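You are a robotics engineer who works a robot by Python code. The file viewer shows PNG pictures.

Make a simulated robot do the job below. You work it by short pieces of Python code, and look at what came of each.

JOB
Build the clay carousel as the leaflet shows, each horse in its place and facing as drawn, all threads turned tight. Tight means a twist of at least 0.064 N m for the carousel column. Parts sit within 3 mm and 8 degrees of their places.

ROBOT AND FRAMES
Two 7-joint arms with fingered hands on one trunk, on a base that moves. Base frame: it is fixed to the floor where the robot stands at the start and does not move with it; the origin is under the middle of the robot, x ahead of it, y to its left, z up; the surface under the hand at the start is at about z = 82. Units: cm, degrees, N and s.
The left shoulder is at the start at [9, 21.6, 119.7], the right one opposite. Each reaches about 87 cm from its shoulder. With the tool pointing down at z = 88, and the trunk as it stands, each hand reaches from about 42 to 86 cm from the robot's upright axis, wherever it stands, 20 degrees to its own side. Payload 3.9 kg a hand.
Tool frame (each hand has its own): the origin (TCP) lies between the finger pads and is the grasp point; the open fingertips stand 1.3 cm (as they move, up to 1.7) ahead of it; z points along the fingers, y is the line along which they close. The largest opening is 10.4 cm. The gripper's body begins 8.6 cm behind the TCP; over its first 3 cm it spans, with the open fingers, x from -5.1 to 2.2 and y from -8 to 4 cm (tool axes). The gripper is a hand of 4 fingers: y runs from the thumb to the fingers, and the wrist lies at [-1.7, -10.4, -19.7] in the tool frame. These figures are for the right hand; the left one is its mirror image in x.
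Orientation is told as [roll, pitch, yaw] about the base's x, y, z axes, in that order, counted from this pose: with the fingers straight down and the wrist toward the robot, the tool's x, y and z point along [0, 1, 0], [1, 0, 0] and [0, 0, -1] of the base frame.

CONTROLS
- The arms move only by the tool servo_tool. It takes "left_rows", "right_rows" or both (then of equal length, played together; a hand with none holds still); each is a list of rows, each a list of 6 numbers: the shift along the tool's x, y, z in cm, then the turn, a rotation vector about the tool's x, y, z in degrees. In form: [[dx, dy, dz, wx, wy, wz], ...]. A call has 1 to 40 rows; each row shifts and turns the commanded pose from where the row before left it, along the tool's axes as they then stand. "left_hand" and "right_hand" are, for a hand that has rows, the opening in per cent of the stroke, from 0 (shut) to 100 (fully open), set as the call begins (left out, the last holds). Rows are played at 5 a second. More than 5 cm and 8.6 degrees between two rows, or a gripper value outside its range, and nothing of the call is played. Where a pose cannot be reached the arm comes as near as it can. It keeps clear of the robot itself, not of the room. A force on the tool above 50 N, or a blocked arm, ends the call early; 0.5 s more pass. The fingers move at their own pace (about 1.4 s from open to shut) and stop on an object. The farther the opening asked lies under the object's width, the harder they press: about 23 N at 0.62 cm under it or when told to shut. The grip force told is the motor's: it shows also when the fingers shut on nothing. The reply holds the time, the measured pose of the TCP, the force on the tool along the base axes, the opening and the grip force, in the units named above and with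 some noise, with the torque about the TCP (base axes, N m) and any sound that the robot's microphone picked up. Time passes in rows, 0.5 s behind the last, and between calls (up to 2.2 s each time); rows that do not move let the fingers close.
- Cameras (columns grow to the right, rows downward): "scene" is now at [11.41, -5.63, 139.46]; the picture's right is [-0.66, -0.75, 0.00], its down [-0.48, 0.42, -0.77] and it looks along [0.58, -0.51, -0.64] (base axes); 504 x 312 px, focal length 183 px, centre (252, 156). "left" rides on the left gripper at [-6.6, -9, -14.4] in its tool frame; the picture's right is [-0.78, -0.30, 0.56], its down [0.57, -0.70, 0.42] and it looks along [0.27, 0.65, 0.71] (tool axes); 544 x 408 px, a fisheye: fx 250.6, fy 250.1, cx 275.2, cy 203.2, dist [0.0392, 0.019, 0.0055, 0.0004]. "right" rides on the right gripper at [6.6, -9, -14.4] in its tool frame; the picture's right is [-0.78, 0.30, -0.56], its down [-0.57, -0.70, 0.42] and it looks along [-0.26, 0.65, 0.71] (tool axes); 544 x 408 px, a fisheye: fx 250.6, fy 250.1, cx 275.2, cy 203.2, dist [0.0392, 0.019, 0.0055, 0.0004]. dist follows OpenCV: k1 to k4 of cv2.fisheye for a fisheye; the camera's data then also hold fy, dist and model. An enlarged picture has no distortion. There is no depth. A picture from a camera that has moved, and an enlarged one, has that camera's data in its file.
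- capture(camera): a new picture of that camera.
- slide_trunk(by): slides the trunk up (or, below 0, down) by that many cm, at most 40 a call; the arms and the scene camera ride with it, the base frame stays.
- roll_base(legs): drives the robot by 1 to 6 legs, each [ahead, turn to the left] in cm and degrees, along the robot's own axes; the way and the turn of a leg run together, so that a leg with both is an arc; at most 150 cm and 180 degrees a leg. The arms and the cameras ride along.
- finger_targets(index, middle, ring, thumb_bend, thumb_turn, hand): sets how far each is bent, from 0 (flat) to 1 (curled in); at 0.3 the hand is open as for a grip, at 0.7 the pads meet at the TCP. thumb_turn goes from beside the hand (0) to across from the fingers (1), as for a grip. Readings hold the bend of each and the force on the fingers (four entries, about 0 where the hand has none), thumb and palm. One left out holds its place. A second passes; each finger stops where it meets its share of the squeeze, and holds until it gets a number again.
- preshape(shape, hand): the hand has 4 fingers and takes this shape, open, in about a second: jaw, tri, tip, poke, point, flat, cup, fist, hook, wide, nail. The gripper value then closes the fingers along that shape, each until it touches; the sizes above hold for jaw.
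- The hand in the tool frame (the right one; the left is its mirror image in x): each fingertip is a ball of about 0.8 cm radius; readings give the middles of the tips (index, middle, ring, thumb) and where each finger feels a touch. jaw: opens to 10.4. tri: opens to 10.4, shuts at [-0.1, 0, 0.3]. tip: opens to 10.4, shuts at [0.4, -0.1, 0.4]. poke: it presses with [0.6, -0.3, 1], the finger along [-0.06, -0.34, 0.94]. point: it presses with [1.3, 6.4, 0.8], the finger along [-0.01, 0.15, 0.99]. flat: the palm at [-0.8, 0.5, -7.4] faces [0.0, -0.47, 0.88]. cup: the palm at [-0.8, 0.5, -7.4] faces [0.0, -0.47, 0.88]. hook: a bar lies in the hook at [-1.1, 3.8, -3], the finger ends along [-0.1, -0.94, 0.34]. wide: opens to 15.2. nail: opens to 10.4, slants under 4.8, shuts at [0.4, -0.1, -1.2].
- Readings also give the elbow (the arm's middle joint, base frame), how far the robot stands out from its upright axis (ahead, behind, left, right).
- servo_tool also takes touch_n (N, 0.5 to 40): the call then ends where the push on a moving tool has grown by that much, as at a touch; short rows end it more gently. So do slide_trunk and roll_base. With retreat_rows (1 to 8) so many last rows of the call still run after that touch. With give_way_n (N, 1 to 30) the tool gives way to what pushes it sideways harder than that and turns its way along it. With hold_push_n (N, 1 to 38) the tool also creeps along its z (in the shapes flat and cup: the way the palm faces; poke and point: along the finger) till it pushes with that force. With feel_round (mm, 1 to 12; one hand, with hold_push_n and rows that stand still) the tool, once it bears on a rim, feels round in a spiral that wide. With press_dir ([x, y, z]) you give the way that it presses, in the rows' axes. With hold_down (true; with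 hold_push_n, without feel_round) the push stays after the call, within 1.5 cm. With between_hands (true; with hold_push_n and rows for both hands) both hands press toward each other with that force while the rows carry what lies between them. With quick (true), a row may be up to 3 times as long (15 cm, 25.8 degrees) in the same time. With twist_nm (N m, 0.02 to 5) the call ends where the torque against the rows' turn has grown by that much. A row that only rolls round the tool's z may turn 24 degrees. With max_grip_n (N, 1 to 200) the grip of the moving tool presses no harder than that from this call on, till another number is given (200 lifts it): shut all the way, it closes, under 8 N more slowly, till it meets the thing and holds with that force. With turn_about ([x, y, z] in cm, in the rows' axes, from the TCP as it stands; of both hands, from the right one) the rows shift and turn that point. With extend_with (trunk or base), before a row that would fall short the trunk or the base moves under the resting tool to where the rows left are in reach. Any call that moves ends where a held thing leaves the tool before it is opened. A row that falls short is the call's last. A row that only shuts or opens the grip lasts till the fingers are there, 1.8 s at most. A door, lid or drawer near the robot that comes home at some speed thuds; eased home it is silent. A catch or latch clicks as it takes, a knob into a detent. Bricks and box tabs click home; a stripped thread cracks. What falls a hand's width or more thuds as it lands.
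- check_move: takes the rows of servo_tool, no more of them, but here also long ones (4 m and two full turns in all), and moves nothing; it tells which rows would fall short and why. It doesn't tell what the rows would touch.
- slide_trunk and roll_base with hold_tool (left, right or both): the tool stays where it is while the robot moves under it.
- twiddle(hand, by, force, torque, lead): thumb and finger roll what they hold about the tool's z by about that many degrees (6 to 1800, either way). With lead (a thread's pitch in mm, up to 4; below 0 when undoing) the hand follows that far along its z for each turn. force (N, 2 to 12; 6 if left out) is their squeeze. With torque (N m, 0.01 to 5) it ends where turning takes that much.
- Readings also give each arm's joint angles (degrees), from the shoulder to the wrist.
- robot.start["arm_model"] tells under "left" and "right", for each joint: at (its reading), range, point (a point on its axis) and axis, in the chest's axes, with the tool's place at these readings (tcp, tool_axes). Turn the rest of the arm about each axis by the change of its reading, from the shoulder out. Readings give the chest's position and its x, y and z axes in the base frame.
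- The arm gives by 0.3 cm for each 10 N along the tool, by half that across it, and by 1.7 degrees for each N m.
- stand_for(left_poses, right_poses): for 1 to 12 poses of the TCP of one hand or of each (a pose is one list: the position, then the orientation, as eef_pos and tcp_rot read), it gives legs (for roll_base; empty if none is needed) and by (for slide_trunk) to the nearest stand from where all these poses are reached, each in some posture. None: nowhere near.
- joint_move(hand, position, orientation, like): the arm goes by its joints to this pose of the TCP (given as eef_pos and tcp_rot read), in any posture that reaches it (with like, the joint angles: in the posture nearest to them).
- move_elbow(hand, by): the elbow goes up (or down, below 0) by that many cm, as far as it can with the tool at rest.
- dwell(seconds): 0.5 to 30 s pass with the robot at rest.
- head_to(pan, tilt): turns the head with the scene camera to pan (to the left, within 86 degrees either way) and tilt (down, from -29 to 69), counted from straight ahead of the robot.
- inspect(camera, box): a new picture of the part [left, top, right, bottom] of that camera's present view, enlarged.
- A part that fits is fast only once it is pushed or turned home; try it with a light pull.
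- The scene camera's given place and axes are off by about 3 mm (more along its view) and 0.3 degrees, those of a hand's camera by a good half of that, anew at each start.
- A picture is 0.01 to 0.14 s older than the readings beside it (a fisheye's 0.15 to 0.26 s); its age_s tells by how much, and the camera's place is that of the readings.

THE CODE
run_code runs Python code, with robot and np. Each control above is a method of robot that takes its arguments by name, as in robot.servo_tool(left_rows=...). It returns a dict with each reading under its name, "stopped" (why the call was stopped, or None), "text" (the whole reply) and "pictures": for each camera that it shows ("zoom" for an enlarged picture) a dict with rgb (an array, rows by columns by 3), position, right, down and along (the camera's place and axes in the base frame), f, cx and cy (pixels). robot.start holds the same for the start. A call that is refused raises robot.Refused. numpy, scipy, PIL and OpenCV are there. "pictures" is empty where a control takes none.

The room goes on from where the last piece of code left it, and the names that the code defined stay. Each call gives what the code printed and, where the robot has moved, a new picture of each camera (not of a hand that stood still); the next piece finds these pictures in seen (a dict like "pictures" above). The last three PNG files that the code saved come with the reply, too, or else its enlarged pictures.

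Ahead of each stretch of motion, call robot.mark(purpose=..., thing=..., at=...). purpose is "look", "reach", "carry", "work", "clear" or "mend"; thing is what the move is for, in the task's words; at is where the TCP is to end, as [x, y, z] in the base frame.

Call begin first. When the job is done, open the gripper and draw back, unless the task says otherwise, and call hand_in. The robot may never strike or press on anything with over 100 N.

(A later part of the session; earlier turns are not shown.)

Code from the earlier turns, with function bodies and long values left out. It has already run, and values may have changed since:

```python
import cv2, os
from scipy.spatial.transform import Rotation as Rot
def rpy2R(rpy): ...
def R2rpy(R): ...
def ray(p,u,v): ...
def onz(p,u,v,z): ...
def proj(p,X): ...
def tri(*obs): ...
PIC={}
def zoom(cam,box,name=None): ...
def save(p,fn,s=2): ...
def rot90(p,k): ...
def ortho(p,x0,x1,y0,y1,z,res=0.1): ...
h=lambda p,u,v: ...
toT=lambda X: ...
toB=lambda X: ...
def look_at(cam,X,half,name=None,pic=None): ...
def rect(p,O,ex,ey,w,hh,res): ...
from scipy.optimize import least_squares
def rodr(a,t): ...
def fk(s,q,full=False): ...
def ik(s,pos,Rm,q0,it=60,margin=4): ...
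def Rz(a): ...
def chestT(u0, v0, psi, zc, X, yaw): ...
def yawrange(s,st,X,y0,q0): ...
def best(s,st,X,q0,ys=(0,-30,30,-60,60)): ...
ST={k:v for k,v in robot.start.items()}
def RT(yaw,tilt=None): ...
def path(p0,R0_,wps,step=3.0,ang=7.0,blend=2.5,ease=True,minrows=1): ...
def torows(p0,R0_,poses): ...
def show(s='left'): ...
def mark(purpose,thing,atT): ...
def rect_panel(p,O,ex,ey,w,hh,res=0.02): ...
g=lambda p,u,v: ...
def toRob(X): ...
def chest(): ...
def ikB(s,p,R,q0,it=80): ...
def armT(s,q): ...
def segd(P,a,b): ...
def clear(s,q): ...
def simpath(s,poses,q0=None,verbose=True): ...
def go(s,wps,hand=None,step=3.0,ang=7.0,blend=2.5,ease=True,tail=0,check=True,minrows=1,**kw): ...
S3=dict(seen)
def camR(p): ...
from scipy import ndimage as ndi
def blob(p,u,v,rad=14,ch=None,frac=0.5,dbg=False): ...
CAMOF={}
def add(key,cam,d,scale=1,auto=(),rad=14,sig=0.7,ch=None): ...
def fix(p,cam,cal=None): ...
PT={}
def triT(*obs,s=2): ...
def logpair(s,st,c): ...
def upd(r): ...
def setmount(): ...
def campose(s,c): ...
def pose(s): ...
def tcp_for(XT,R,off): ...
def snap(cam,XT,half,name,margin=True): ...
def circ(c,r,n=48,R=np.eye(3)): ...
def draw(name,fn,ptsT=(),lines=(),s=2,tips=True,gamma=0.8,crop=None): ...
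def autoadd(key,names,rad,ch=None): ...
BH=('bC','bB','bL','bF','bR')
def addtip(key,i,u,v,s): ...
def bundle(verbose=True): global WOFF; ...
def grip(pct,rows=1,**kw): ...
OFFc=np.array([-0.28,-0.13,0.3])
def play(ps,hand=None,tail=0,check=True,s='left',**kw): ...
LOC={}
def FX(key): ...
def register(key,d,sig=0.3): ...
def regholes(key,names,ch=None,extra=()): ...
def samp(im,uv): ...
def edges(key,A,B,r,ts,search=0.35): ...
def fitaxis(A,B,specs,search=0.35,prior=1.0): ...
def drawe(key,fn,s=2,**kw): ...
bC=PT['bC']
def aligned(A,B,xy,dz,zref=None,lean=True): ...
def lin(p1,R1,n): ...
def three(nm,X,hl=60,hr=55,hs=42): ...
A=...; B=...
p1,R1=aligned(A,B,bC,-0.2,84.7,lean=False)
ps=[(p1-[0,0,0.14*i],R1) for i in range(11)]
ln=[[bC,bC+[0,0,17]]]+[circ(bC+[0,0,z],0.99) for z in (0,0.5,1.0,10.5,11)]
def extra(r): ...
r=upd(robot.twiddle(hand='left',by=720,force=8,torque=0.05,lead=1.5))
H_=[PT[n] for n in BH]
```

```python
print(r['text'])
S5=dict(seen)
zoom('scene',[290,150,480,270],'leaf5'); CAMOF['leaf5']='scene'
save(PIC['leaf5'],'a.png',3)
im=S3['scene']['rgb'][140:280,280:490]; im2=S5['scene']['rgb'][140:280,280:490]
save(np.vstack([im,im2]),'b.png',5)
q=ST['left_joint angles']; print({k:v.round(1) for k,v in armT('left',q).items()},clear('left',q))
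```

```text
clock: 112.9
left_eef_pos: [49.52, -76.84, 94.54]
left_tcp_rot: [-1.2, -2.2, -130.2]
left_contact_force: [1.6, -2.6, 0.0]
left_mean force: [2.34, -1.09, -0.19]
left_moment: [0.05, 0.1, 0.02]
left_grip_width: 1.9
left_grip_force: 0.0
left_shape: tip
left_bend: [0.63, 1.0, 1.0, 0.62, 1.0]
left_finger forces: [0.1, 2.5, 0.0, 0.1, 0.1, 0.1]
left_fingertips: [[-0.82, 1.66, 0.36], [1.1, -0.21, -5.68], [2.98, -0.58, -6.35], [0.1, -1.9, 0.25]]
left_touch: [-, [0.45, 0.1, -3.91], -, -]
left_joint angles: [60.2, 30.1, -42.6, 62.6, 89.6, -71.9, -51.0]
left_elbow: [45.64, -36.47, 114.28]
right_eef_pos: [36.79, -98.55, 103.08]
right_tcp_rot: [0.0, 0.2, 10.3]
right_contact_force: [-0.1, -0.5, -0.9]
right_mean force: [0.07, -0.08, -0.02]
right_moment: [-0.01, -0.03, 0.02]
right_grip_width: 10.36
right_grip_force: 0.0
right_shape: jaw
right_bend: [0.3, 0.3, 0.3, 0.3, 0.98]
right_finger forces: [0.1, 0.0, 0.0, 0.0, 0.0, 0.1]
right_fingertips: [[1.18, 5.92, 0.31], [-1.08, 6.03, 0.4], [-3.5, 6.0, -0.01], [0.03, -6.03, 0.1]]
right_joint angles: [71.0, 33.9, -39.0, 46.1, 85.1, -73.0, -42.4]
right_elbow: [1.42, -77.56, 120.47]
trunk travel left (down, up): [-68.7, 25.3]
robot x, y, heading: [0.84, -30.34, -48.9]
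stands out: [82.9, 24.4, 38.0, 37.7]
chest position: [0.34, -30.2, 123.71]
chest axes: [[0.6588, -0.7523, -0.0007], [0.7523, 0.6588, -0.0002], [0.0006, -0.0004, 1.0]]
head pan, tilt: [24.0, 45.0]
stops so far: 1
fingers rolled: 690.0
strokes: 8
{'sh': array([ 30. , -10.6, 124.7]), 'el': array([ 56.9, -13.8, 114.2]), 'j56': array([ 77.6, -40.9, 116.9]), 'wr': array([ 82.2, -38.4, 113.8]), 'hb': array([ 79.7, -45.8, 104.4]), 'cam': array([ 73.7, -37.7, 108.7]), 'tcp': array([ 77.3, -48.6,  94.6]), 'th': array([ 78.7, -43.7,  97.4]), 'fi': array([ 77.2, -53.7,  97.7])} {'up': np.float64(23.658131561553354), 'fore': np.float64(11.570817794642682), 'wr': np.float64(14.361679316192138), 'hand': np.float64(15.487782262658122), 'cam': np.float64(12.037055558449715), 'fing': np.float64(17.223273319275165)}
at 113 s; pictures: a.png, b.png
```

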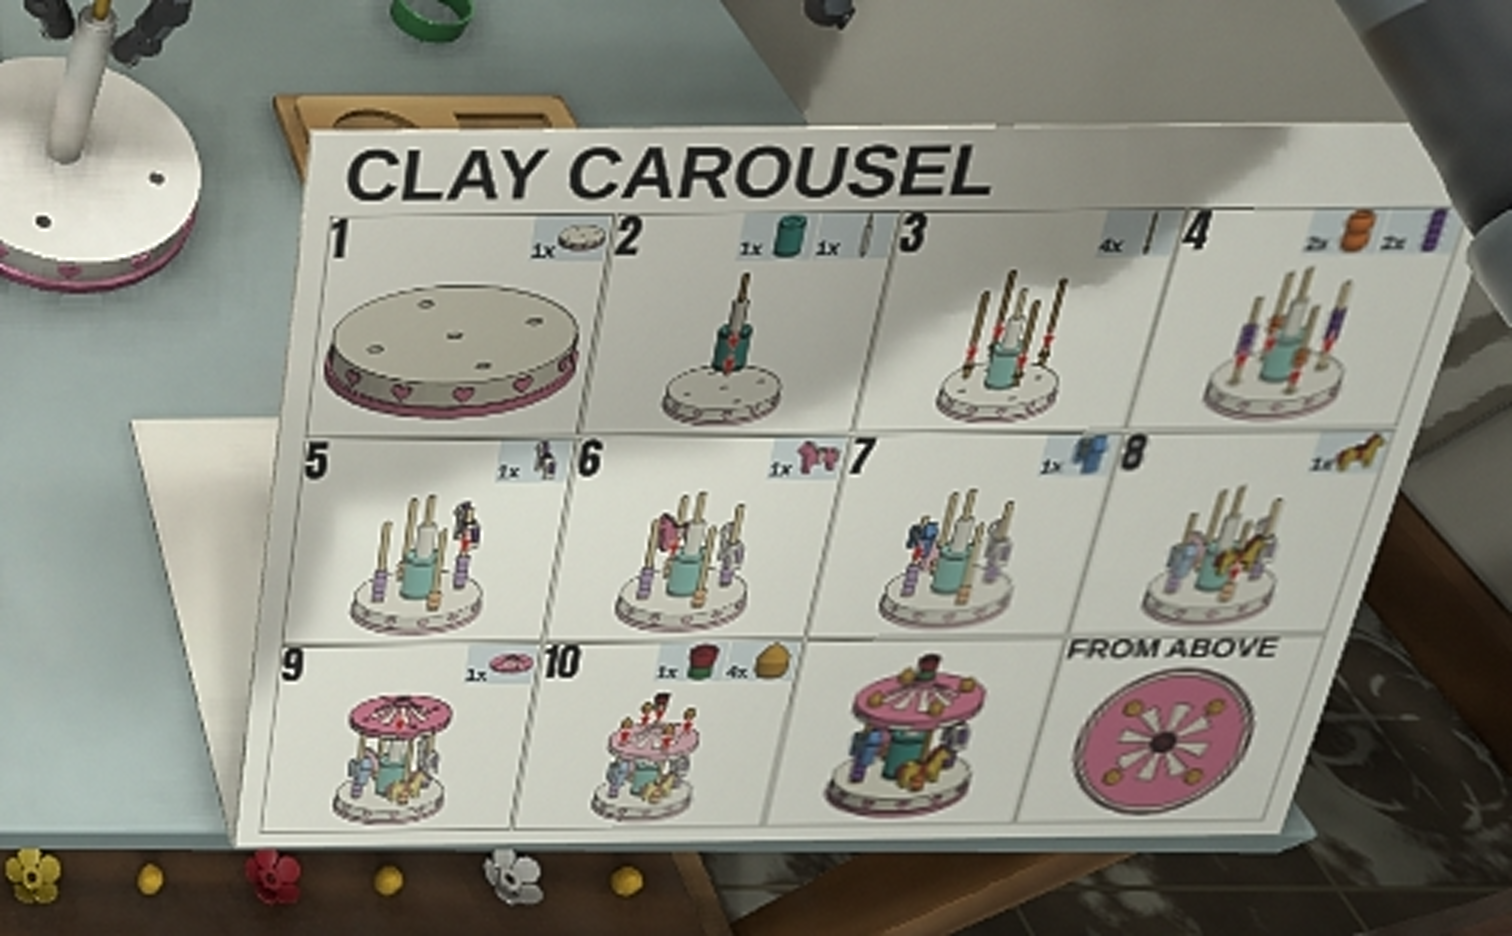

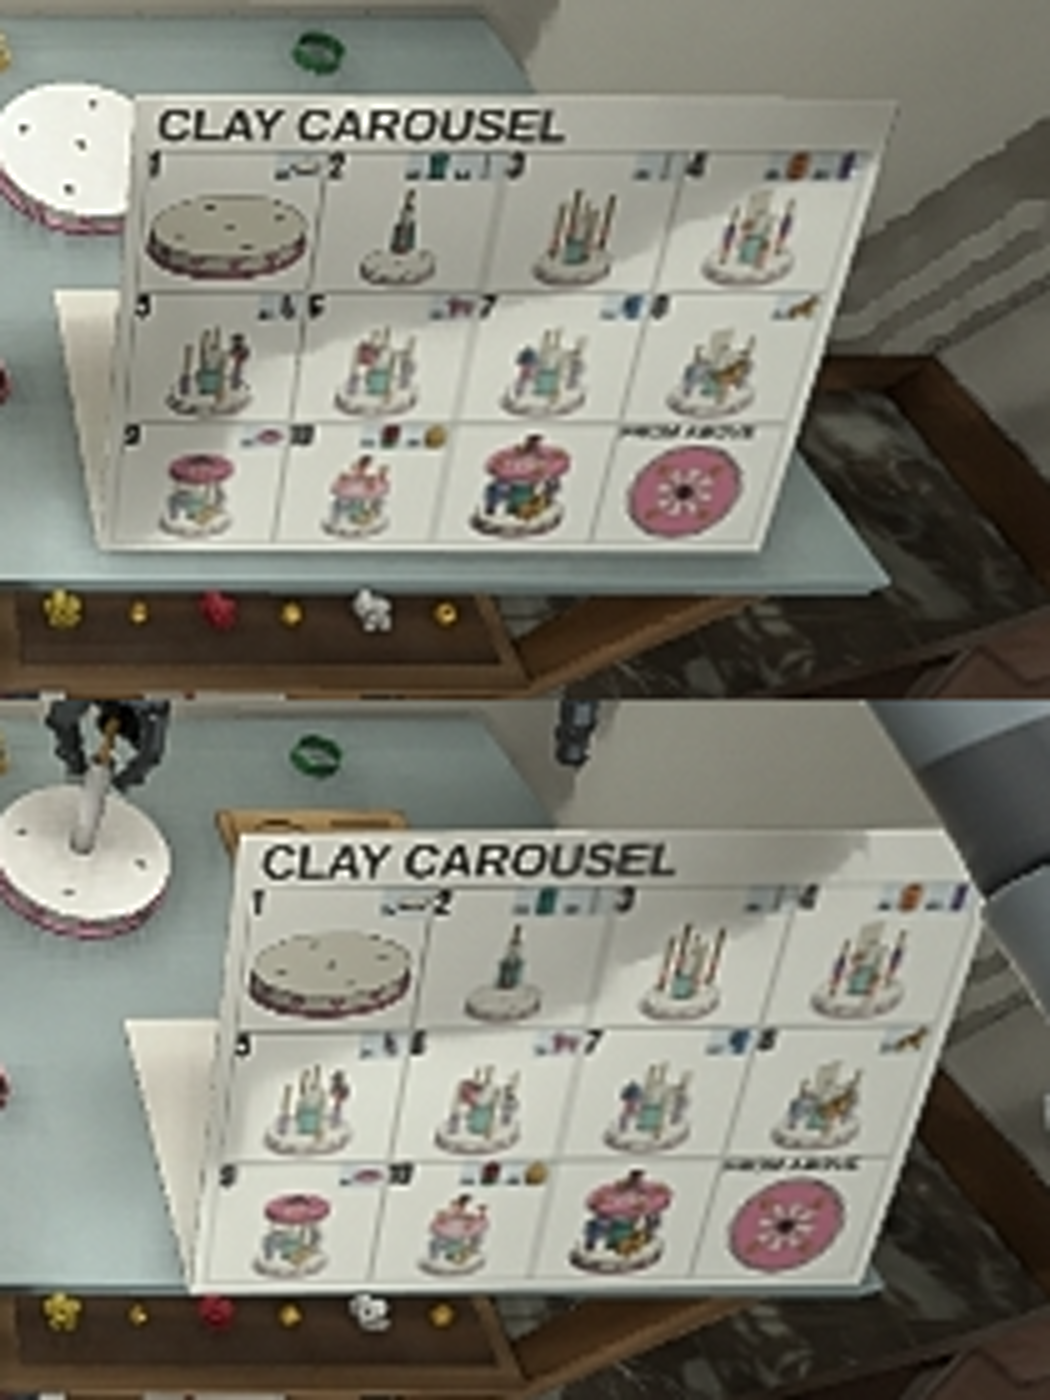

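```python
sc3=fix(S3['scene'],'scene'); l5=FX('leaf5')
old=dict(foot=toT(onz(sc3,280+54/5,140+291/5,82.3)),BL=toT(onz(sc3,280+101/5,140+549/5,82.3)),BR=toT(onz(sc3,280+760/5,140+551/5,82.3)),TL=toT(onz(sc3,280+135/5,140+96/5,110)),TR=toT(onz(sc3,280+898/5,140+102/5,110)))
new=dict(foot=toT(onz(l5,131/3,420/3,82.3)),BL=toT(onz(l5,237/3,846/3,82.3)),BR=toT(onz(l5,1280/3,833/3,82.3)),TL=toT(onz(l5,312/3,129/3,110)))
print(old);print(new); LEAF_OLD=old; LEAF_NEW=new
def leafpts(d):
    e=d['BR']-d['BL']; return np.array([d['BL']+(d['TL']-d['BL'])*t+e*s for t in np.linspace(0,1,20) for s in np.linspace(0,1,44)])
LEAF=leafpts(new)
print('right',clear('right',ST['right_joint angles']))
q=np.array(ST['left_joint angles'])
for y in range(-105,31,15):
    q,e=ikB('left',tcp_for([77.4,-48.6,94],RT(y),OFFc),RT(y),q); print(y,round(e,2),{k:round(float(v),1) for k,v in clear('left',q).items()},armT('left',q)['j56'])
three('c6',bC+[0,0,5]); snap('scene',bC+[0,0,8],42,'c6s')
for k in ('c6','c6s','c6r'): drawe(k,dict(c6='a',c6s='b',c6r='c')[k]+'.png',ptsT=H_+[bC+[0,0,15]],lines=[circ(bC+[0,0,z],0.99) for z in (0,10.5)],tips=False,s=3 if k=='c6s' else 2)
```

```text
{'foot': array([ 64.03, -44.55,  82.3 ]), 'BL': array([ 45.15, -44.75,  82.3 ]), 'BR': array([ 45.12, -86.92,  82.3 ]), 'TL': array([ 58.71, -43.77, 110.  ]), 'TR': array([ 58.45, -83.92, 110.  ])}
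{'foot': array([ 61.89, -49.74,  82.3 ]), 'BL': array([ 42.83, -50.13,  82.3 ]), 'BR': array([ 43.39, -92.41,  82.3 ]), 'TL': array([ 56.64, -48.87, 110.  ])}
right {'up': np.float64(18.439325504691425), 'fore': np.float64(8.545599508993668), 'wr': np.float64(11.957295218811662), 'hand': np.float64(10.710193249968885), 'cam': np.float64(7.460233603809891), 'fing': np.float64(11.357946517083775)}
-105 0.0 {'up': 28.4, 'fore': 16.7, 'wr': 18.3, 'hand': 19.2, 'cam': 17.3, 'fing': 20.8} [ 77.17 -41.77 116.79]
-90 0.0 {'up': 31.2, 'fore': 14.9, 'wr': 15.5, 'hand': 18.5, 'cam': 14.4, 'fing': 20.4} [ 73.99 -40.69 115.75]
-75 0.0 {'up': 33.0, 'fore': 12.2, 'wr': 12.7, 'hand': 17.2, 'cam': 11.7, 'fing': 19.6} [ 70.87 -40.28 114.39]
-60 0.0 {'up': 33.7, 'fore': 9.5, 'wr': 10.0, 'hand': 15.3, 'cam': 9.2, 'fing': 18.8} [ 68.15 -40.53 112.96]
-45 0.0 {'up': 33.4, 'fore': 7.0, 'wr': 7.5, 'hand': 13.0, 'cam': 7.6, 'fing': 18.0} [ 65.94 -41.48 111.81]
-30 0.02 {'up': 32.2, 'fore': 4.6, 'wr': 5.1, 'hand': 10.4, 'cam': 7.3, 'fing': 17.2} [ 64.19 -43.09 111.03]
-15 0.01 {'up': 30.3, 'fore': 2.3, 'wr': 2.8, 'hand': 8.1, 'cam': 7.9, 'fing': 16.4} [ 62.96 -45.27 110.57]
0 0.01 {'up': 27.8, 'fore': 0.7, 'wr': 1.2, 'hand': 6.6, 'cam': 9.2, 'fing': 15.9} [ 62.27 -47.84 110.32]
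15 0.01 {'up': 24.9, 'fore': -0.1, 'wr': 1.0, 'hand': 6.2, 'cam': 11.1, 'fing': 15.5} [ 62.18 -50.63 110.25]
30 0.01 {'up': 21.9, 'fore': -0.5, 'wr': 1.5, 'hand': 6.7, 'cam': 13.5, 'fing': 15.3} [ 62.73 -53.45 110.31]
at 113 s; pictures: a.png, b.png, c.png
```

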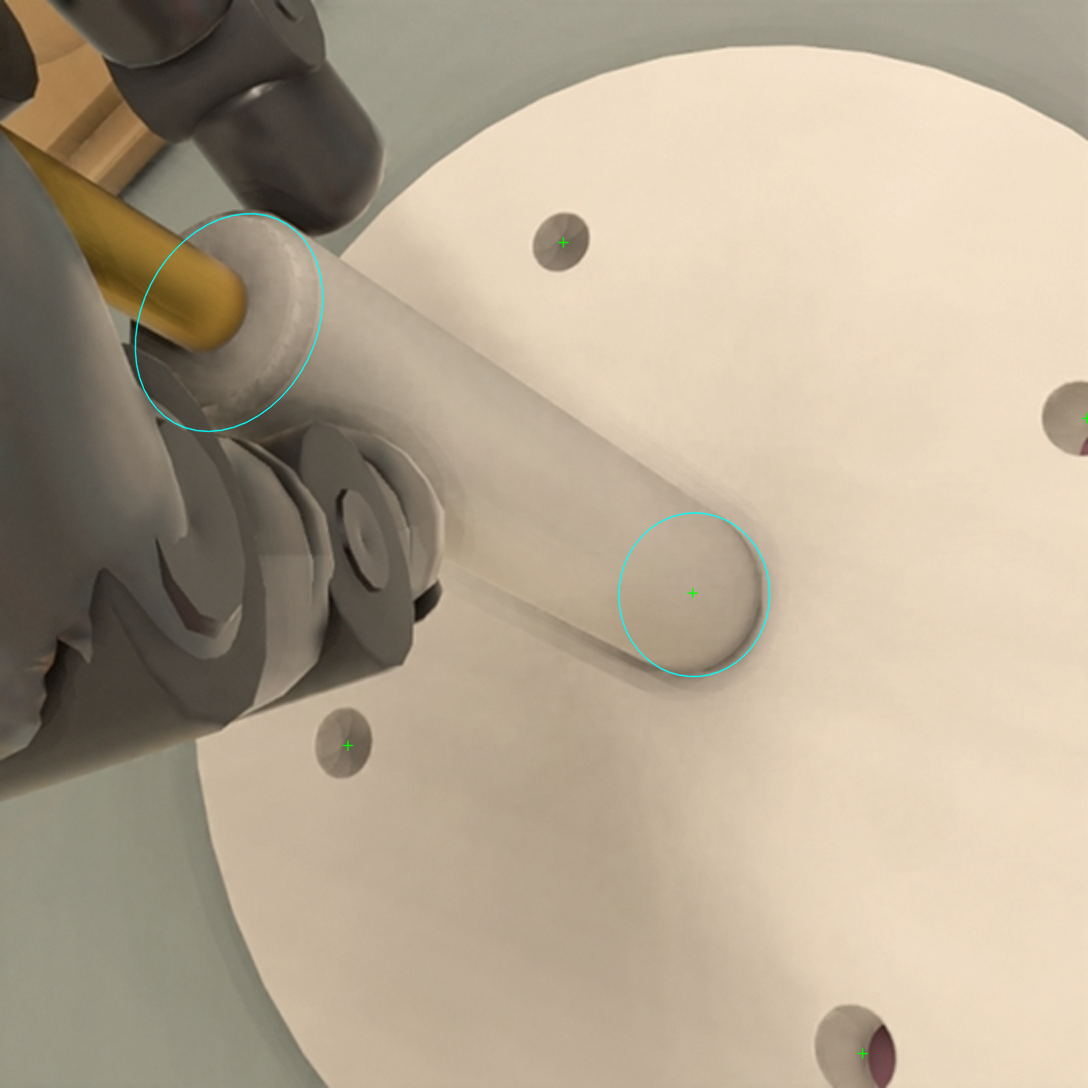

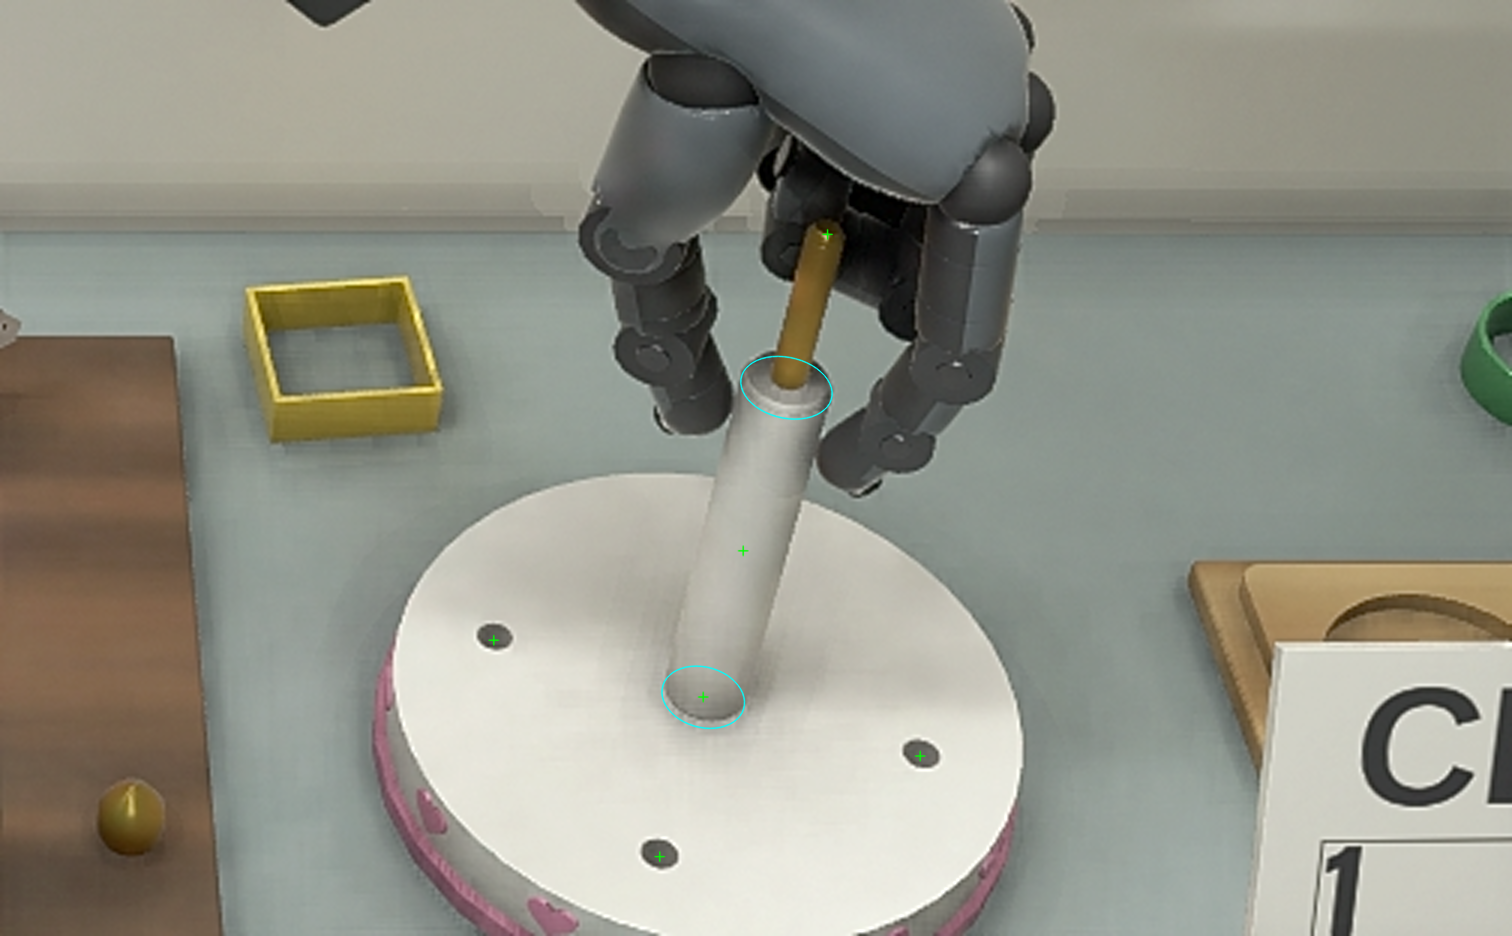

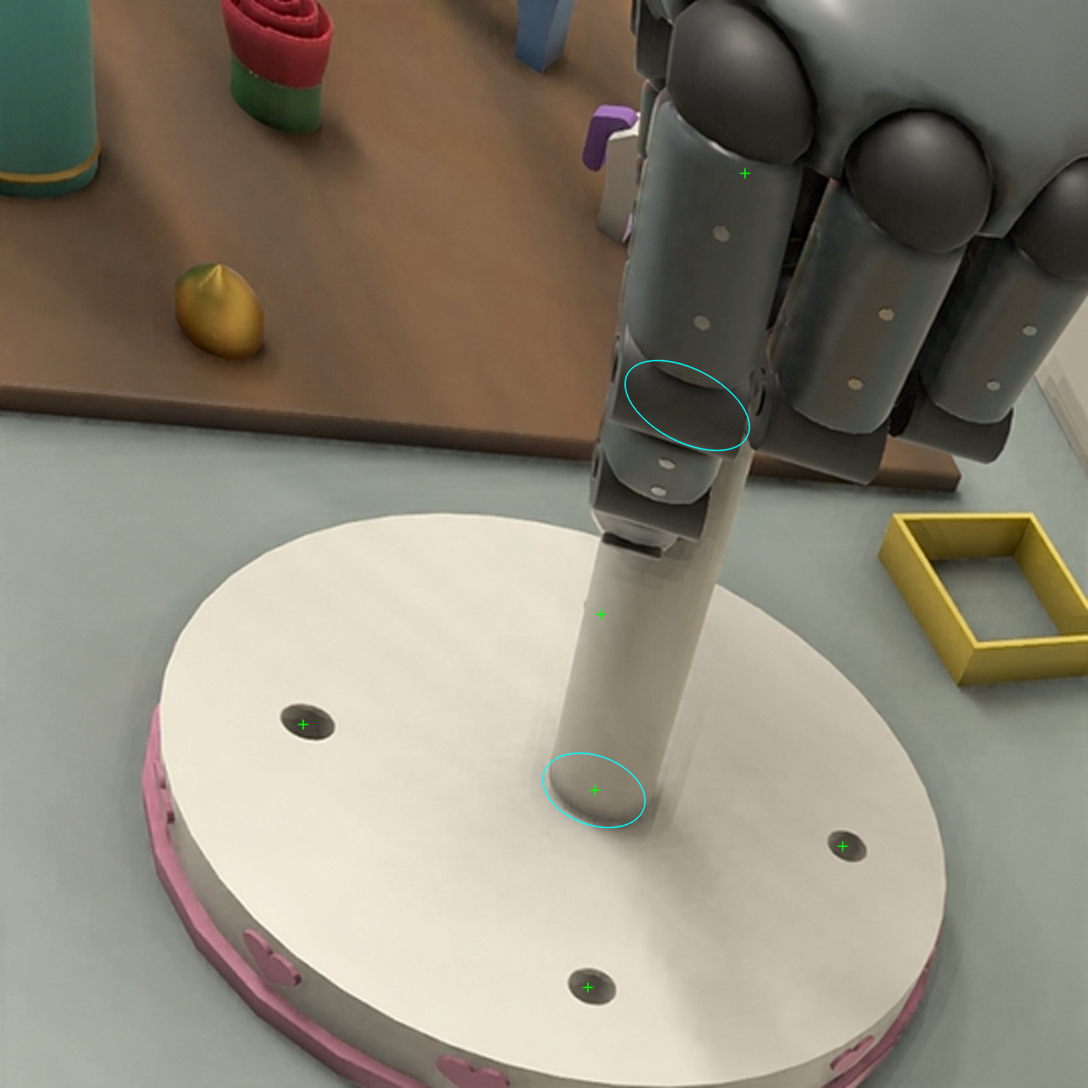

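```python
def baseupd(keys,names,apply=True,ch=None):
    """fit shift and turn of the base from its holes in the standing cameras"""
    obs=[]
    for k,ns in zip(keys,names):
        p=FX(k)
        for n in ns:
            X=toB(PT[n]); uv=proj(p,X); rad=0.42*p['f']/((X-p['position'])@p['along'])*1.6+5
            b=blob(PIC[k],*uv,rad,ch); obs.append((p,n,np.array(b[:2])))
    c=PT['bC'].copy(); mv=lambda x,n:c+Rz(x[2])@(PT[n]-c)+[x[0],x[1],0]
    s=least_squares(lambda x:np.concatenate([proj(p,toB(mv(x,n)))-uv for p,n,uv in obs]),np.zeros(3))
    print('base moved',s.x.round(3),'res',s.fun.round(1))
    if apply:
        for n in BH: PT[n]=mv(s.x,n)
    return s.x
LR=LOC['c5r'].copy(); LS=LOC['c5s'].copy()
LOC['c6r']=LR; LOC['c6s']=LS
baseupd(['c6r','c6s'],[['bF','bB','bR'],['bL','bF','bR']]); bC=PT['bC']
def arc(XT,off,y0,y1,n,dz=0):
    return [(tcp_for(np.array(XT)+[0,0,dz*t],RT(y0+(y1-y0)*t),off),RT(y0+(y1-y0)*t)) for t in np.arange(1,n+1)/n]
G=np.array([bC[0],bC[1],93.8]); OFF=np.array([-0.41,-0.15,0.4])
mark('work','carousel column',G+[0,0,0.4])
ps=lin(tcp_for(G,RT(-103),OFF),RT(-103),2)+arc(G,OFF,-103,-45,8)
r=play(ps,hand=29,tail=1)
o,Rn=pose('left'); print(toT(o+Rn@OFF),ST['left_finger forces'])
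r=grip(0,max_grip_n=10)
r=play(arc(G,OFF,-45,-130,21,-0.03),twist_nm=0.06)
print(ST['left_fingertips'],ST['left_finger forces'])
three('c7',bC+[0,0,5]); LOC['c7r']=LR; LOC['c7s']=LS
baseupd(['c7r','c7s'],[['bF','bB','bR'],['bL','bF','bR']],False)
drawe('c7r','a.png',ptsT=[PT[n] for n in BH],lines=[circ(bC+[0,0,z],0.99) for z in (0,)],tips=False);
```

```text
base moved [ 0.12 -0.06 -0.2 ] res [ 0.1  0.  -0.2 -0.2 -0.3 -0.3  0.4 -0.1  0.4 -0.4  0.2 -0.3]
left t=116.0 T [ 77.91 -48.29  94.22] rpyT [  0.16   0.03 -45.14] w 2.95 gf 0.0 F [-0.3, 0.9, 0.0] M [-0.02, 0.01, 0.03] stop: None
[ 77.51 -48.47  93.82] [0.0, 0.1, 0.0, 0.0, 0.1, 0.1]
left t=117.1 T [ 77.95 -48.38  94.22] rpyT [  0.19   0.12 -45.11] w 1.42 gf 10.0 F [-0.2, -0.2, -0.1] M [0.02, 0.0, 0.01] stop: None
[[-0.82, 1.29, 0.38], [1.13, -0.44, -4.93], [2.97, -0.69, -5.57], [0.08, -1.71, 0.29]] [7.7, 0.0, 0.0, 0.0, 7.3, 0.0]
left t=121.9 T [ 77.81 -49.06  94.2 ] rpyT [   0.21   -0.12 -127.89] w 1.28 gf 10.5 F [0.0, -4.6, 1.4] M [-0.01, 0.0, 0.05] stop: None
[[-0.82, 1.29, 0.38], [1.16, -0.32, -5.7], [2.99, -0.5, -6.39], [0.08, -1.71, 0.29]] [10.7, 0.1, 0.0, 0.0, 9.1, 0.0]
base moved [-0.03  0.14 -0.11] res [-0.3 -0.4  0.6 -0.4 -0.2 -0.2  0.5  0.   0.4 -0.1  0.3  0. ]
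at 122 s; pictures: scene, left, a.png
```

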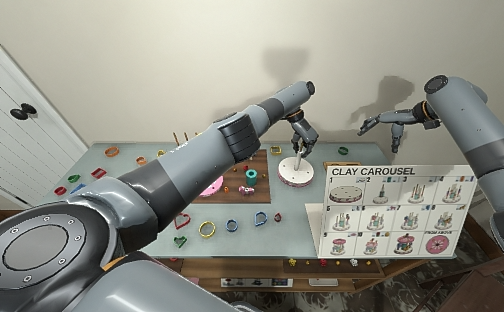

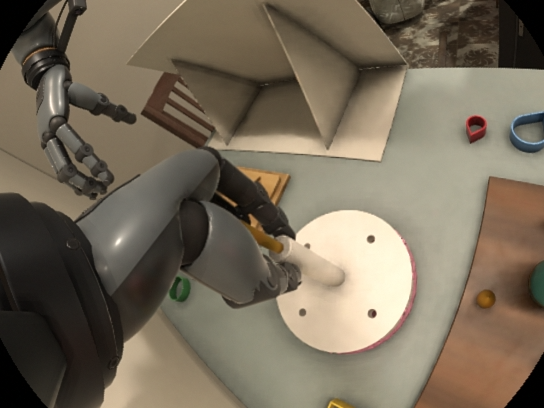

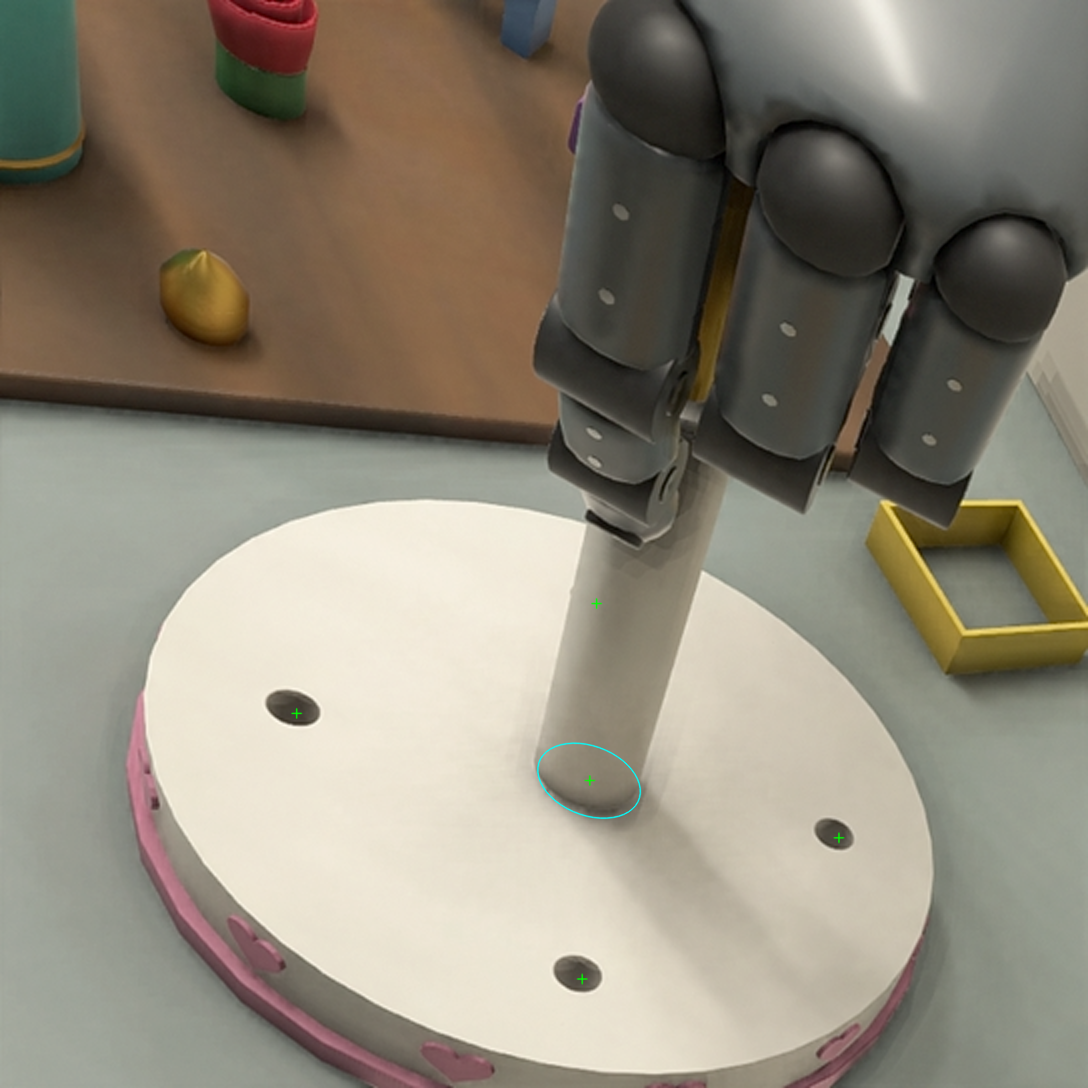

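```python
def side(key,XT,z0,z1,w=2.0,res=0.015,gamma=0.8):
    """view rectified on the upright plane through XT that faces the camera"""
    p=FX(key); X=toB([XT[0],XT[1],z1]); d=X-p['position']; d[2]=0; d/=np.linalg.norm(d); ex=np.array([d[1],-d[0],0])
    im=rect(p,X-ex*w,ex,np.array([0,0,-1.]),2*w,z1-z0,res); im=np.ascontiguousarray((255*(im/255.)**gamma).astype(np.uint8))
    for z in np.arange(np.ceil(z0*2)/2,z1,0.5):
        y=int((z1-z)/res); cv2.line(im,(0,y),(18 if z%1==0 else 8,y),(0,255,0),1)
        if z%1==0: cv2.putText(im,'%d'%z,(20,y+4),0,0.4,(0,255,0),1)
    x=int(w/res)
    for y in range(0,im.shape[0],8): im[y:y+2,x]=(0,255,255)
    return im
LOC['g0']=LR;LOC['g1']=LR
b0=np.array([77.4,-48.59]); b1=bC[:2]; b2=b1+[-0.03,0.14]
top=np.hstack([side(k,b,93.5,100.5) for k,b in (('c5s',b0),('c6s',b1),('c7s',b2))])
bot=np.hstack([side(k,b,82.5,86.5) for k,b in (('c5r',b0),('c6r',b1),('c7r',b2))])
save(np.vstack([top,bot]),'a.png',1.5)
```

```text
at 122 s; pictures: a.png
```

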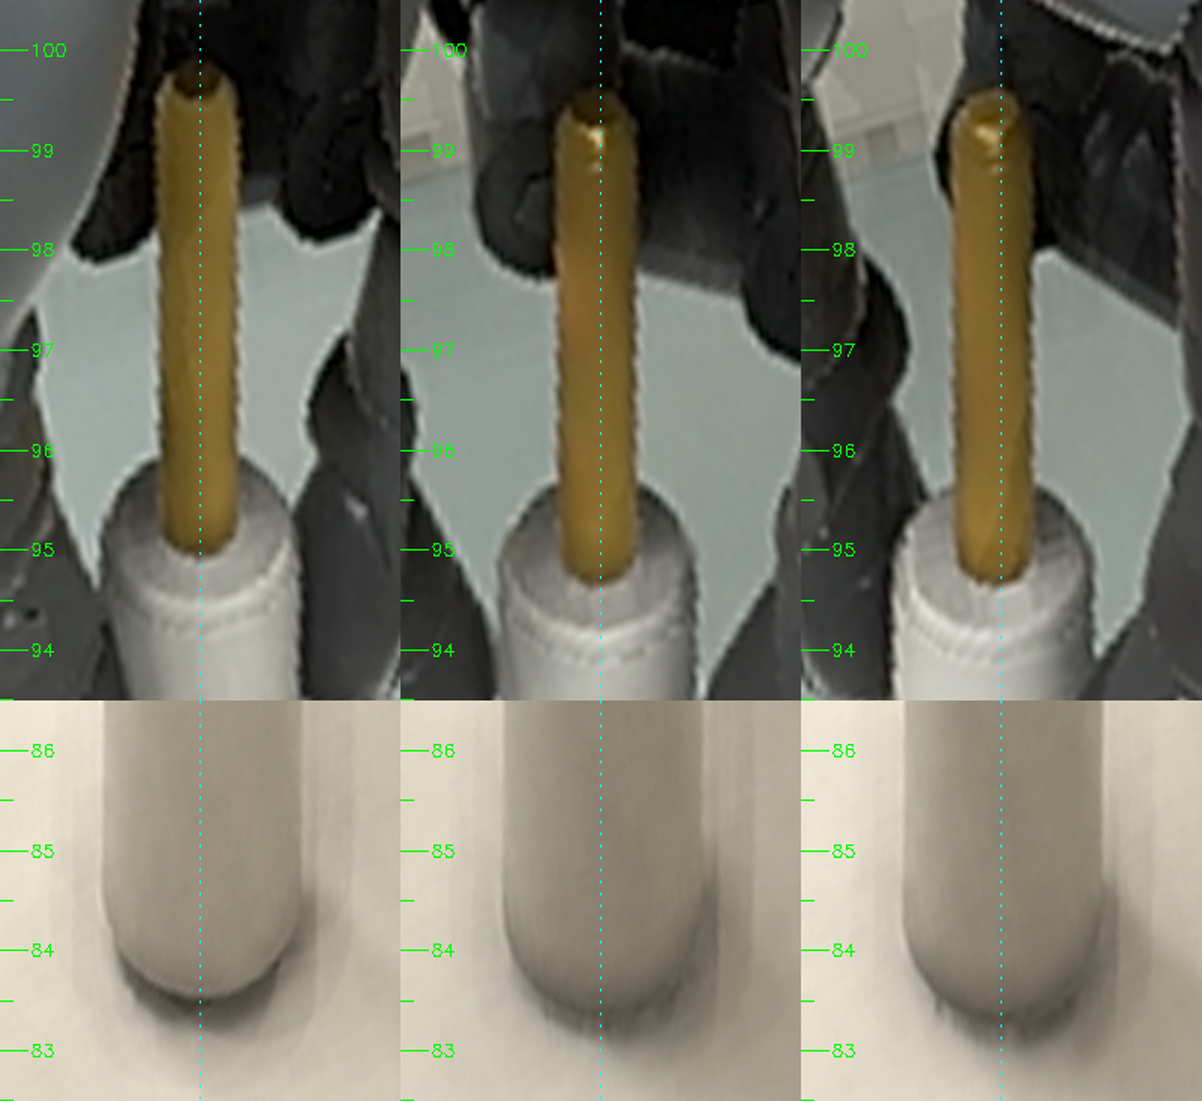

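```python
def twistnow(n=4,off=OFF):
    v=[]
    for i in range(n):
        r=robot.dwell(seconds=0.5); o,R=pose('left'); F=np.array(r['left_mean force']); M=np.array(r['left_moment'])
        v.append(np.r_[M[2]-np.cross(R@off/100,F)[2],M,F])
    upd(r); v=np.array(v); print('axis twist',v[:,0].round(3).tolist(),'mean %.3f'%v[:,0].mean(),'M',v[:,1:4].mean(0),'F',v[:,4:].mean(0)); return r
r=twistnow(4); show(); print([k for k in r if k.startswith('left')]); print(ST['left_joint angles'],ST['left_touch'] if 'left_touch' in ST else '')
```

```text
axis twist [0.049, 0.008, -0.02, 0.029] mean 0.017 M [-0.01 -0.    0.02] F [ 0.15 -2.76  1.12]
left t=123.9 T [ 77.7  -49.26  94.29] rpyT [   0.17    0.04 -127.93] w 1.28 gf 10.5 F [-0.4, -3.3, 0.7] M [0.0, 0.0, 0.03] stop: None
['left_eef_pos', 'left_tcp_rot', 'left_contact_force', 'left_mean force', 'left_moment', 'left_grip_width', 'left_grip_force', 'left_shape', 'left_bend', 'left_finger forces', 'left_fingertips', 'left_touch', 'left_joint angles', 'left_elbow']
[79.7, 11.9, -43.2, 16.5, 94.9, -86.3, -90.1] [[-0.66, 0.83, 0.38], None, None, [-0.18, -1.09, 0.31]]
at 124 s; pictures: scene
```

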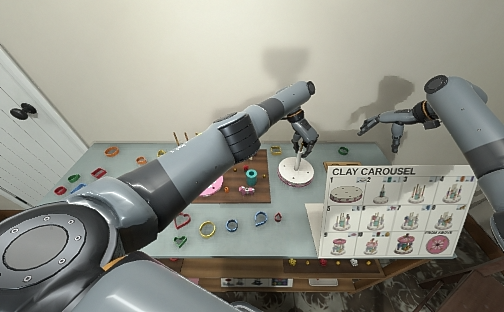

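```python
def regrip(y0,y1,G,force):
    o,Rn=pose('left')
    ps=[(o,Rn)]+arc(G,OFF,y0,y1,int(np.ceil(abs(y1-y0)/7.3)))
    play(ps,hand=29,tail=1)
    o,Rn=pose('left'); e=toT(o+Rn@OFF)-G; print('pinch error',e,ST['left_finger forces'])
    return e
three('c8',bC+[0,0,5]); LOC['c8r']=LR; LOC['c8s']=LS
baseupd(['c8r','c8s'],[['bF','bB','bR'],['bL','bF','bR']]); bC=PT['bC']; G=np.array([bC[0],bC[1],93.8])
mark('work','carousel column',G+[0,0,0.4])
e=regrip(-128,-42,G,12)
```

```text
base moved [-0.01  0.02 -0.14] res [-0.  -0.   0.  -0.3 -0.3 -0.4  0.5 -0.2  0.4 -0.3  0.2 -0.3]
left t=128.0 T [ 77.87 -48.01  94.09] rpyT [ -0.26  -0.2  -41.98] w 2.78 gf 0.0 F [0.8, 0.7, 0.1] M [0.0, 0.02, 0.01] stop: None
pinch error [-0.02  0.41 -0.11] [0.0, 0.0, 0.1, 0.1, 0.0, 0.0]
at 128 s; pictures: scene, left, 203_zoom.png, 205_zoom.png, 207_zoom.png
```

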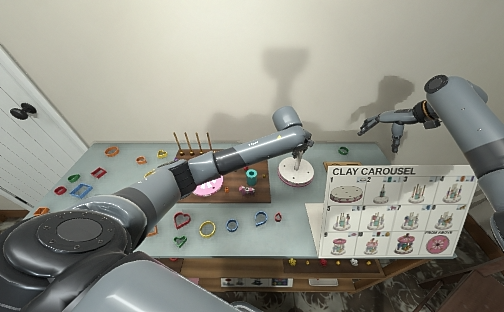

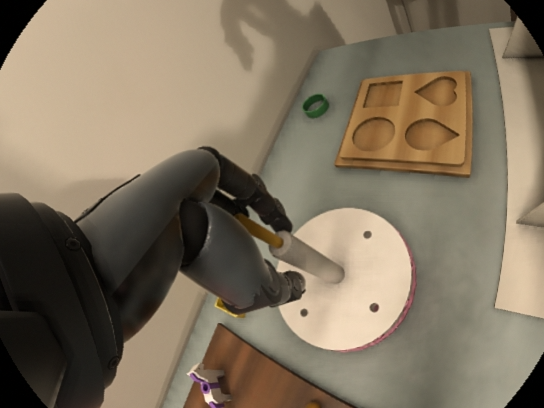

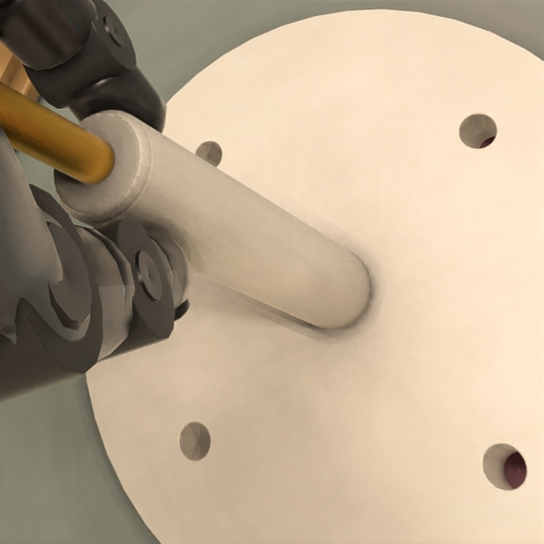

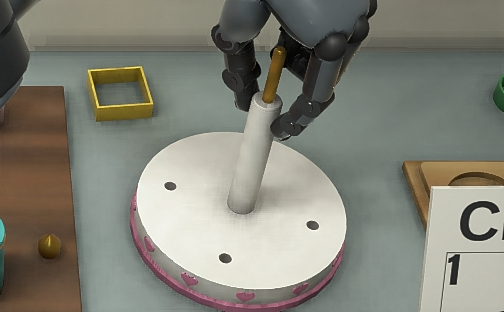

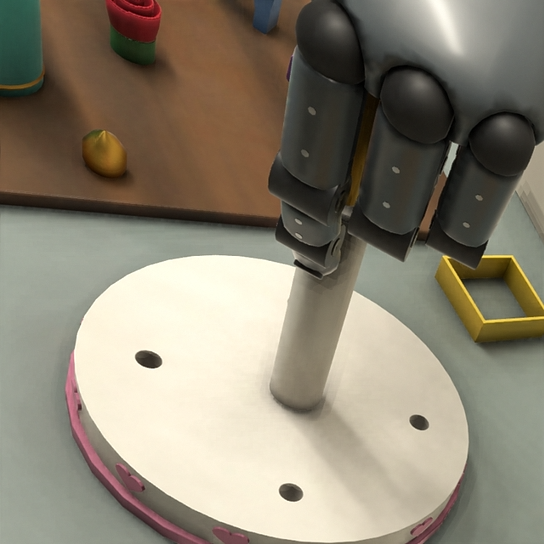

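```python
q=ST['left_joint angles']; print(q,{k:v.round(1) for k,v in armT('left',q).items()},{k:round(float(v),1) for k,v in clear('left',q).items()})
r=play(lin(tcp_for(G,RT(-42),OFF),RT(-42),1),hand=0,tail=4,max_grip_n=13)
o,Rn=pose('left'); print('pinch error',toT(o+Rn@OFF)-G,ST['left_finger forces'])
r=play(arc(G,OFF,-42,-112,24,-0.02),twist_nm=0.07)
print(ST['left_fingertips'],ST['left_finger forces'],ST['left_touch'])
r=twistnow(4)
snap('right',bC+[0,0,5],55,'c9r');snap('scene',bC+[0,0,7],42,'c9s'); LOC['c9r']=LR; LOC['c9s']=LS
x=baseupd(['c9r','c9s'],[['bF','bB','bR'],['bL','bF','bR']],False)
save(np.vstack([side('c9s',bC[:2]+x[:2],93.5,100.5),side('c9r',bC[:2]+x[:2],82.5,86.5)]),'a.png',1.5)
```

```text
[45.3, 31.1, -43.9, 88.8, 33.9, -67.8, 33.7] {'sh': array([ 29.7, -10.5, 124. ]), 'el': array([ 53.8, -10. , 107.7]), 'j56': array([ 65.8, -41.7, 111.7]), 'wr': array([ 71.2, -39.7, 113.7]), 'hb': array([ 76.6, -45. , 104.1]), 'cam': array([ 66.8, -46.9, 108.5]), 'tcp': array([ 77.9, -48.1,  94.1]), 'th': array([ 74.2, -44.7,  97.1]), 'fi': array([ 82.4, -50.5,  97.1])} {'up': 32.5, 'fore': 6.7, 'wr': 7.2, 'hand': 12.8, 'cam': 7.7, 'fing': 18.1}
left t=129.6 T [ 77.97 -48.49  94.01] rpyT [  0.11   0.13 -42.01] w 1.32 gf 13.2 F [-1.0, 0.9, -0.5] M [0.01, -0.01, 0.04] stop: None
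pinch error [ 0.08 -0.06 -0.19] [12.3, 0.0, 0.0, 0.0, 12.2, 0.0]
left t=134.8 T [ 77.82 -49.04  94.12] rpyT [   0.1     0.15 -112.15] w 1.15 gf 12.3 F [-0.1, 0.5, -3.6] M [-0.07, 0.01, 0.0] stop: None
[[-0.87, 1.24, 0.41], [1.15, -0.27, -5.78], [3.0, -0.48, -6.32], [0.04, -1.9, 0.34]] [12.4, 0.1, 0.0, 0.0, 12.3, 0.1] [[-0.68, 0.76, 0.38], None, None, [-0.05, -1.13, 0.35]]
axis twist [-0.011, -0.01, -0.031, -0.038] mean -0.022 M [-0.03 -0.01 -0.02] F [ 0.01 -0.02 -3.81]
base moved [0.28 0.25 0.64] res [ -5.    0.7  15.2  -0.5   2.9  10.3  -7.8   8.7 -12.1   6.1  -3.2   9.6]
at 137 s; pictures: scene, left, a.png
```

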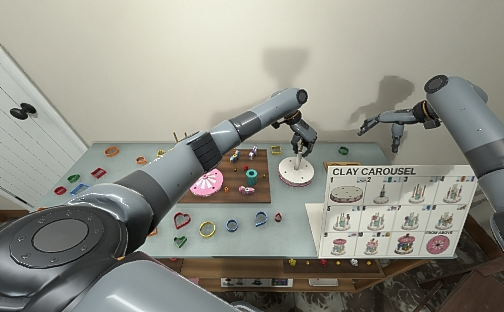

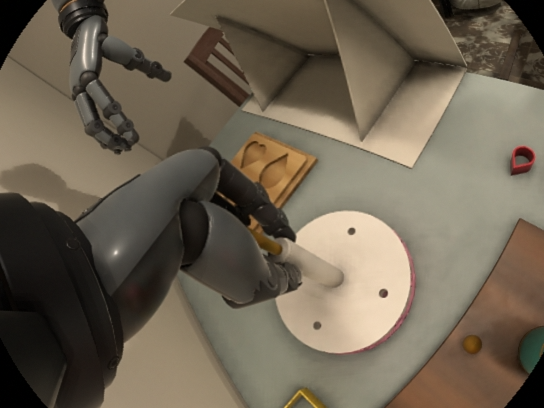

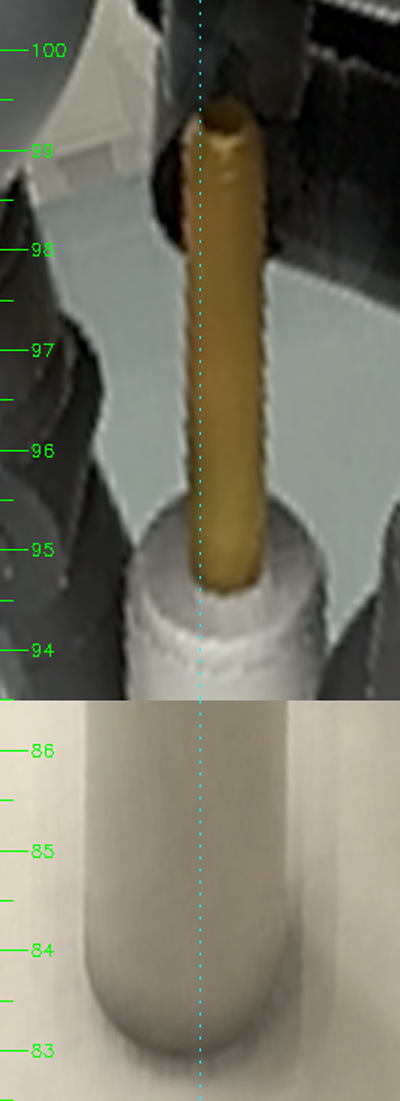

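```python
def basefind(keys):
    best=[]
    c=PT['bC']
    for th in np.arange(-45,45,1.0):
        sc_=0
        for k in keys:
            p=FX(k); g=np.array(p['rgb'],float).mean(2); g=ndi.gaussian_filter(g,3)
            uv=proj(p,toB(np.array([c+Rz(th)@(PT[n]-c) for n in BH[1:]]))); sc_+=ndi.map_coordinates(g,[uv[:,1],uv[:,0]],order=1,mode='nearest').sum()
        best.append((sc_,th))
    return min(best)[1]
snap('left',bC,70,'c9')
print(basefind(['c9r']),basefind(['c9s']),basefind(['c9']))
H_=[PT[n] for n in BH]
draw('c9r','a.png',H_,tips=False,s=1.5);draw('c9s','b.png',H_,tips=False,s=2);draw('c9','c.png',H_,tips=False,s=1.5);
```

```text
41.0 41.0 42.0
at 137 s; pictures: a.png, b.png, c.png
```

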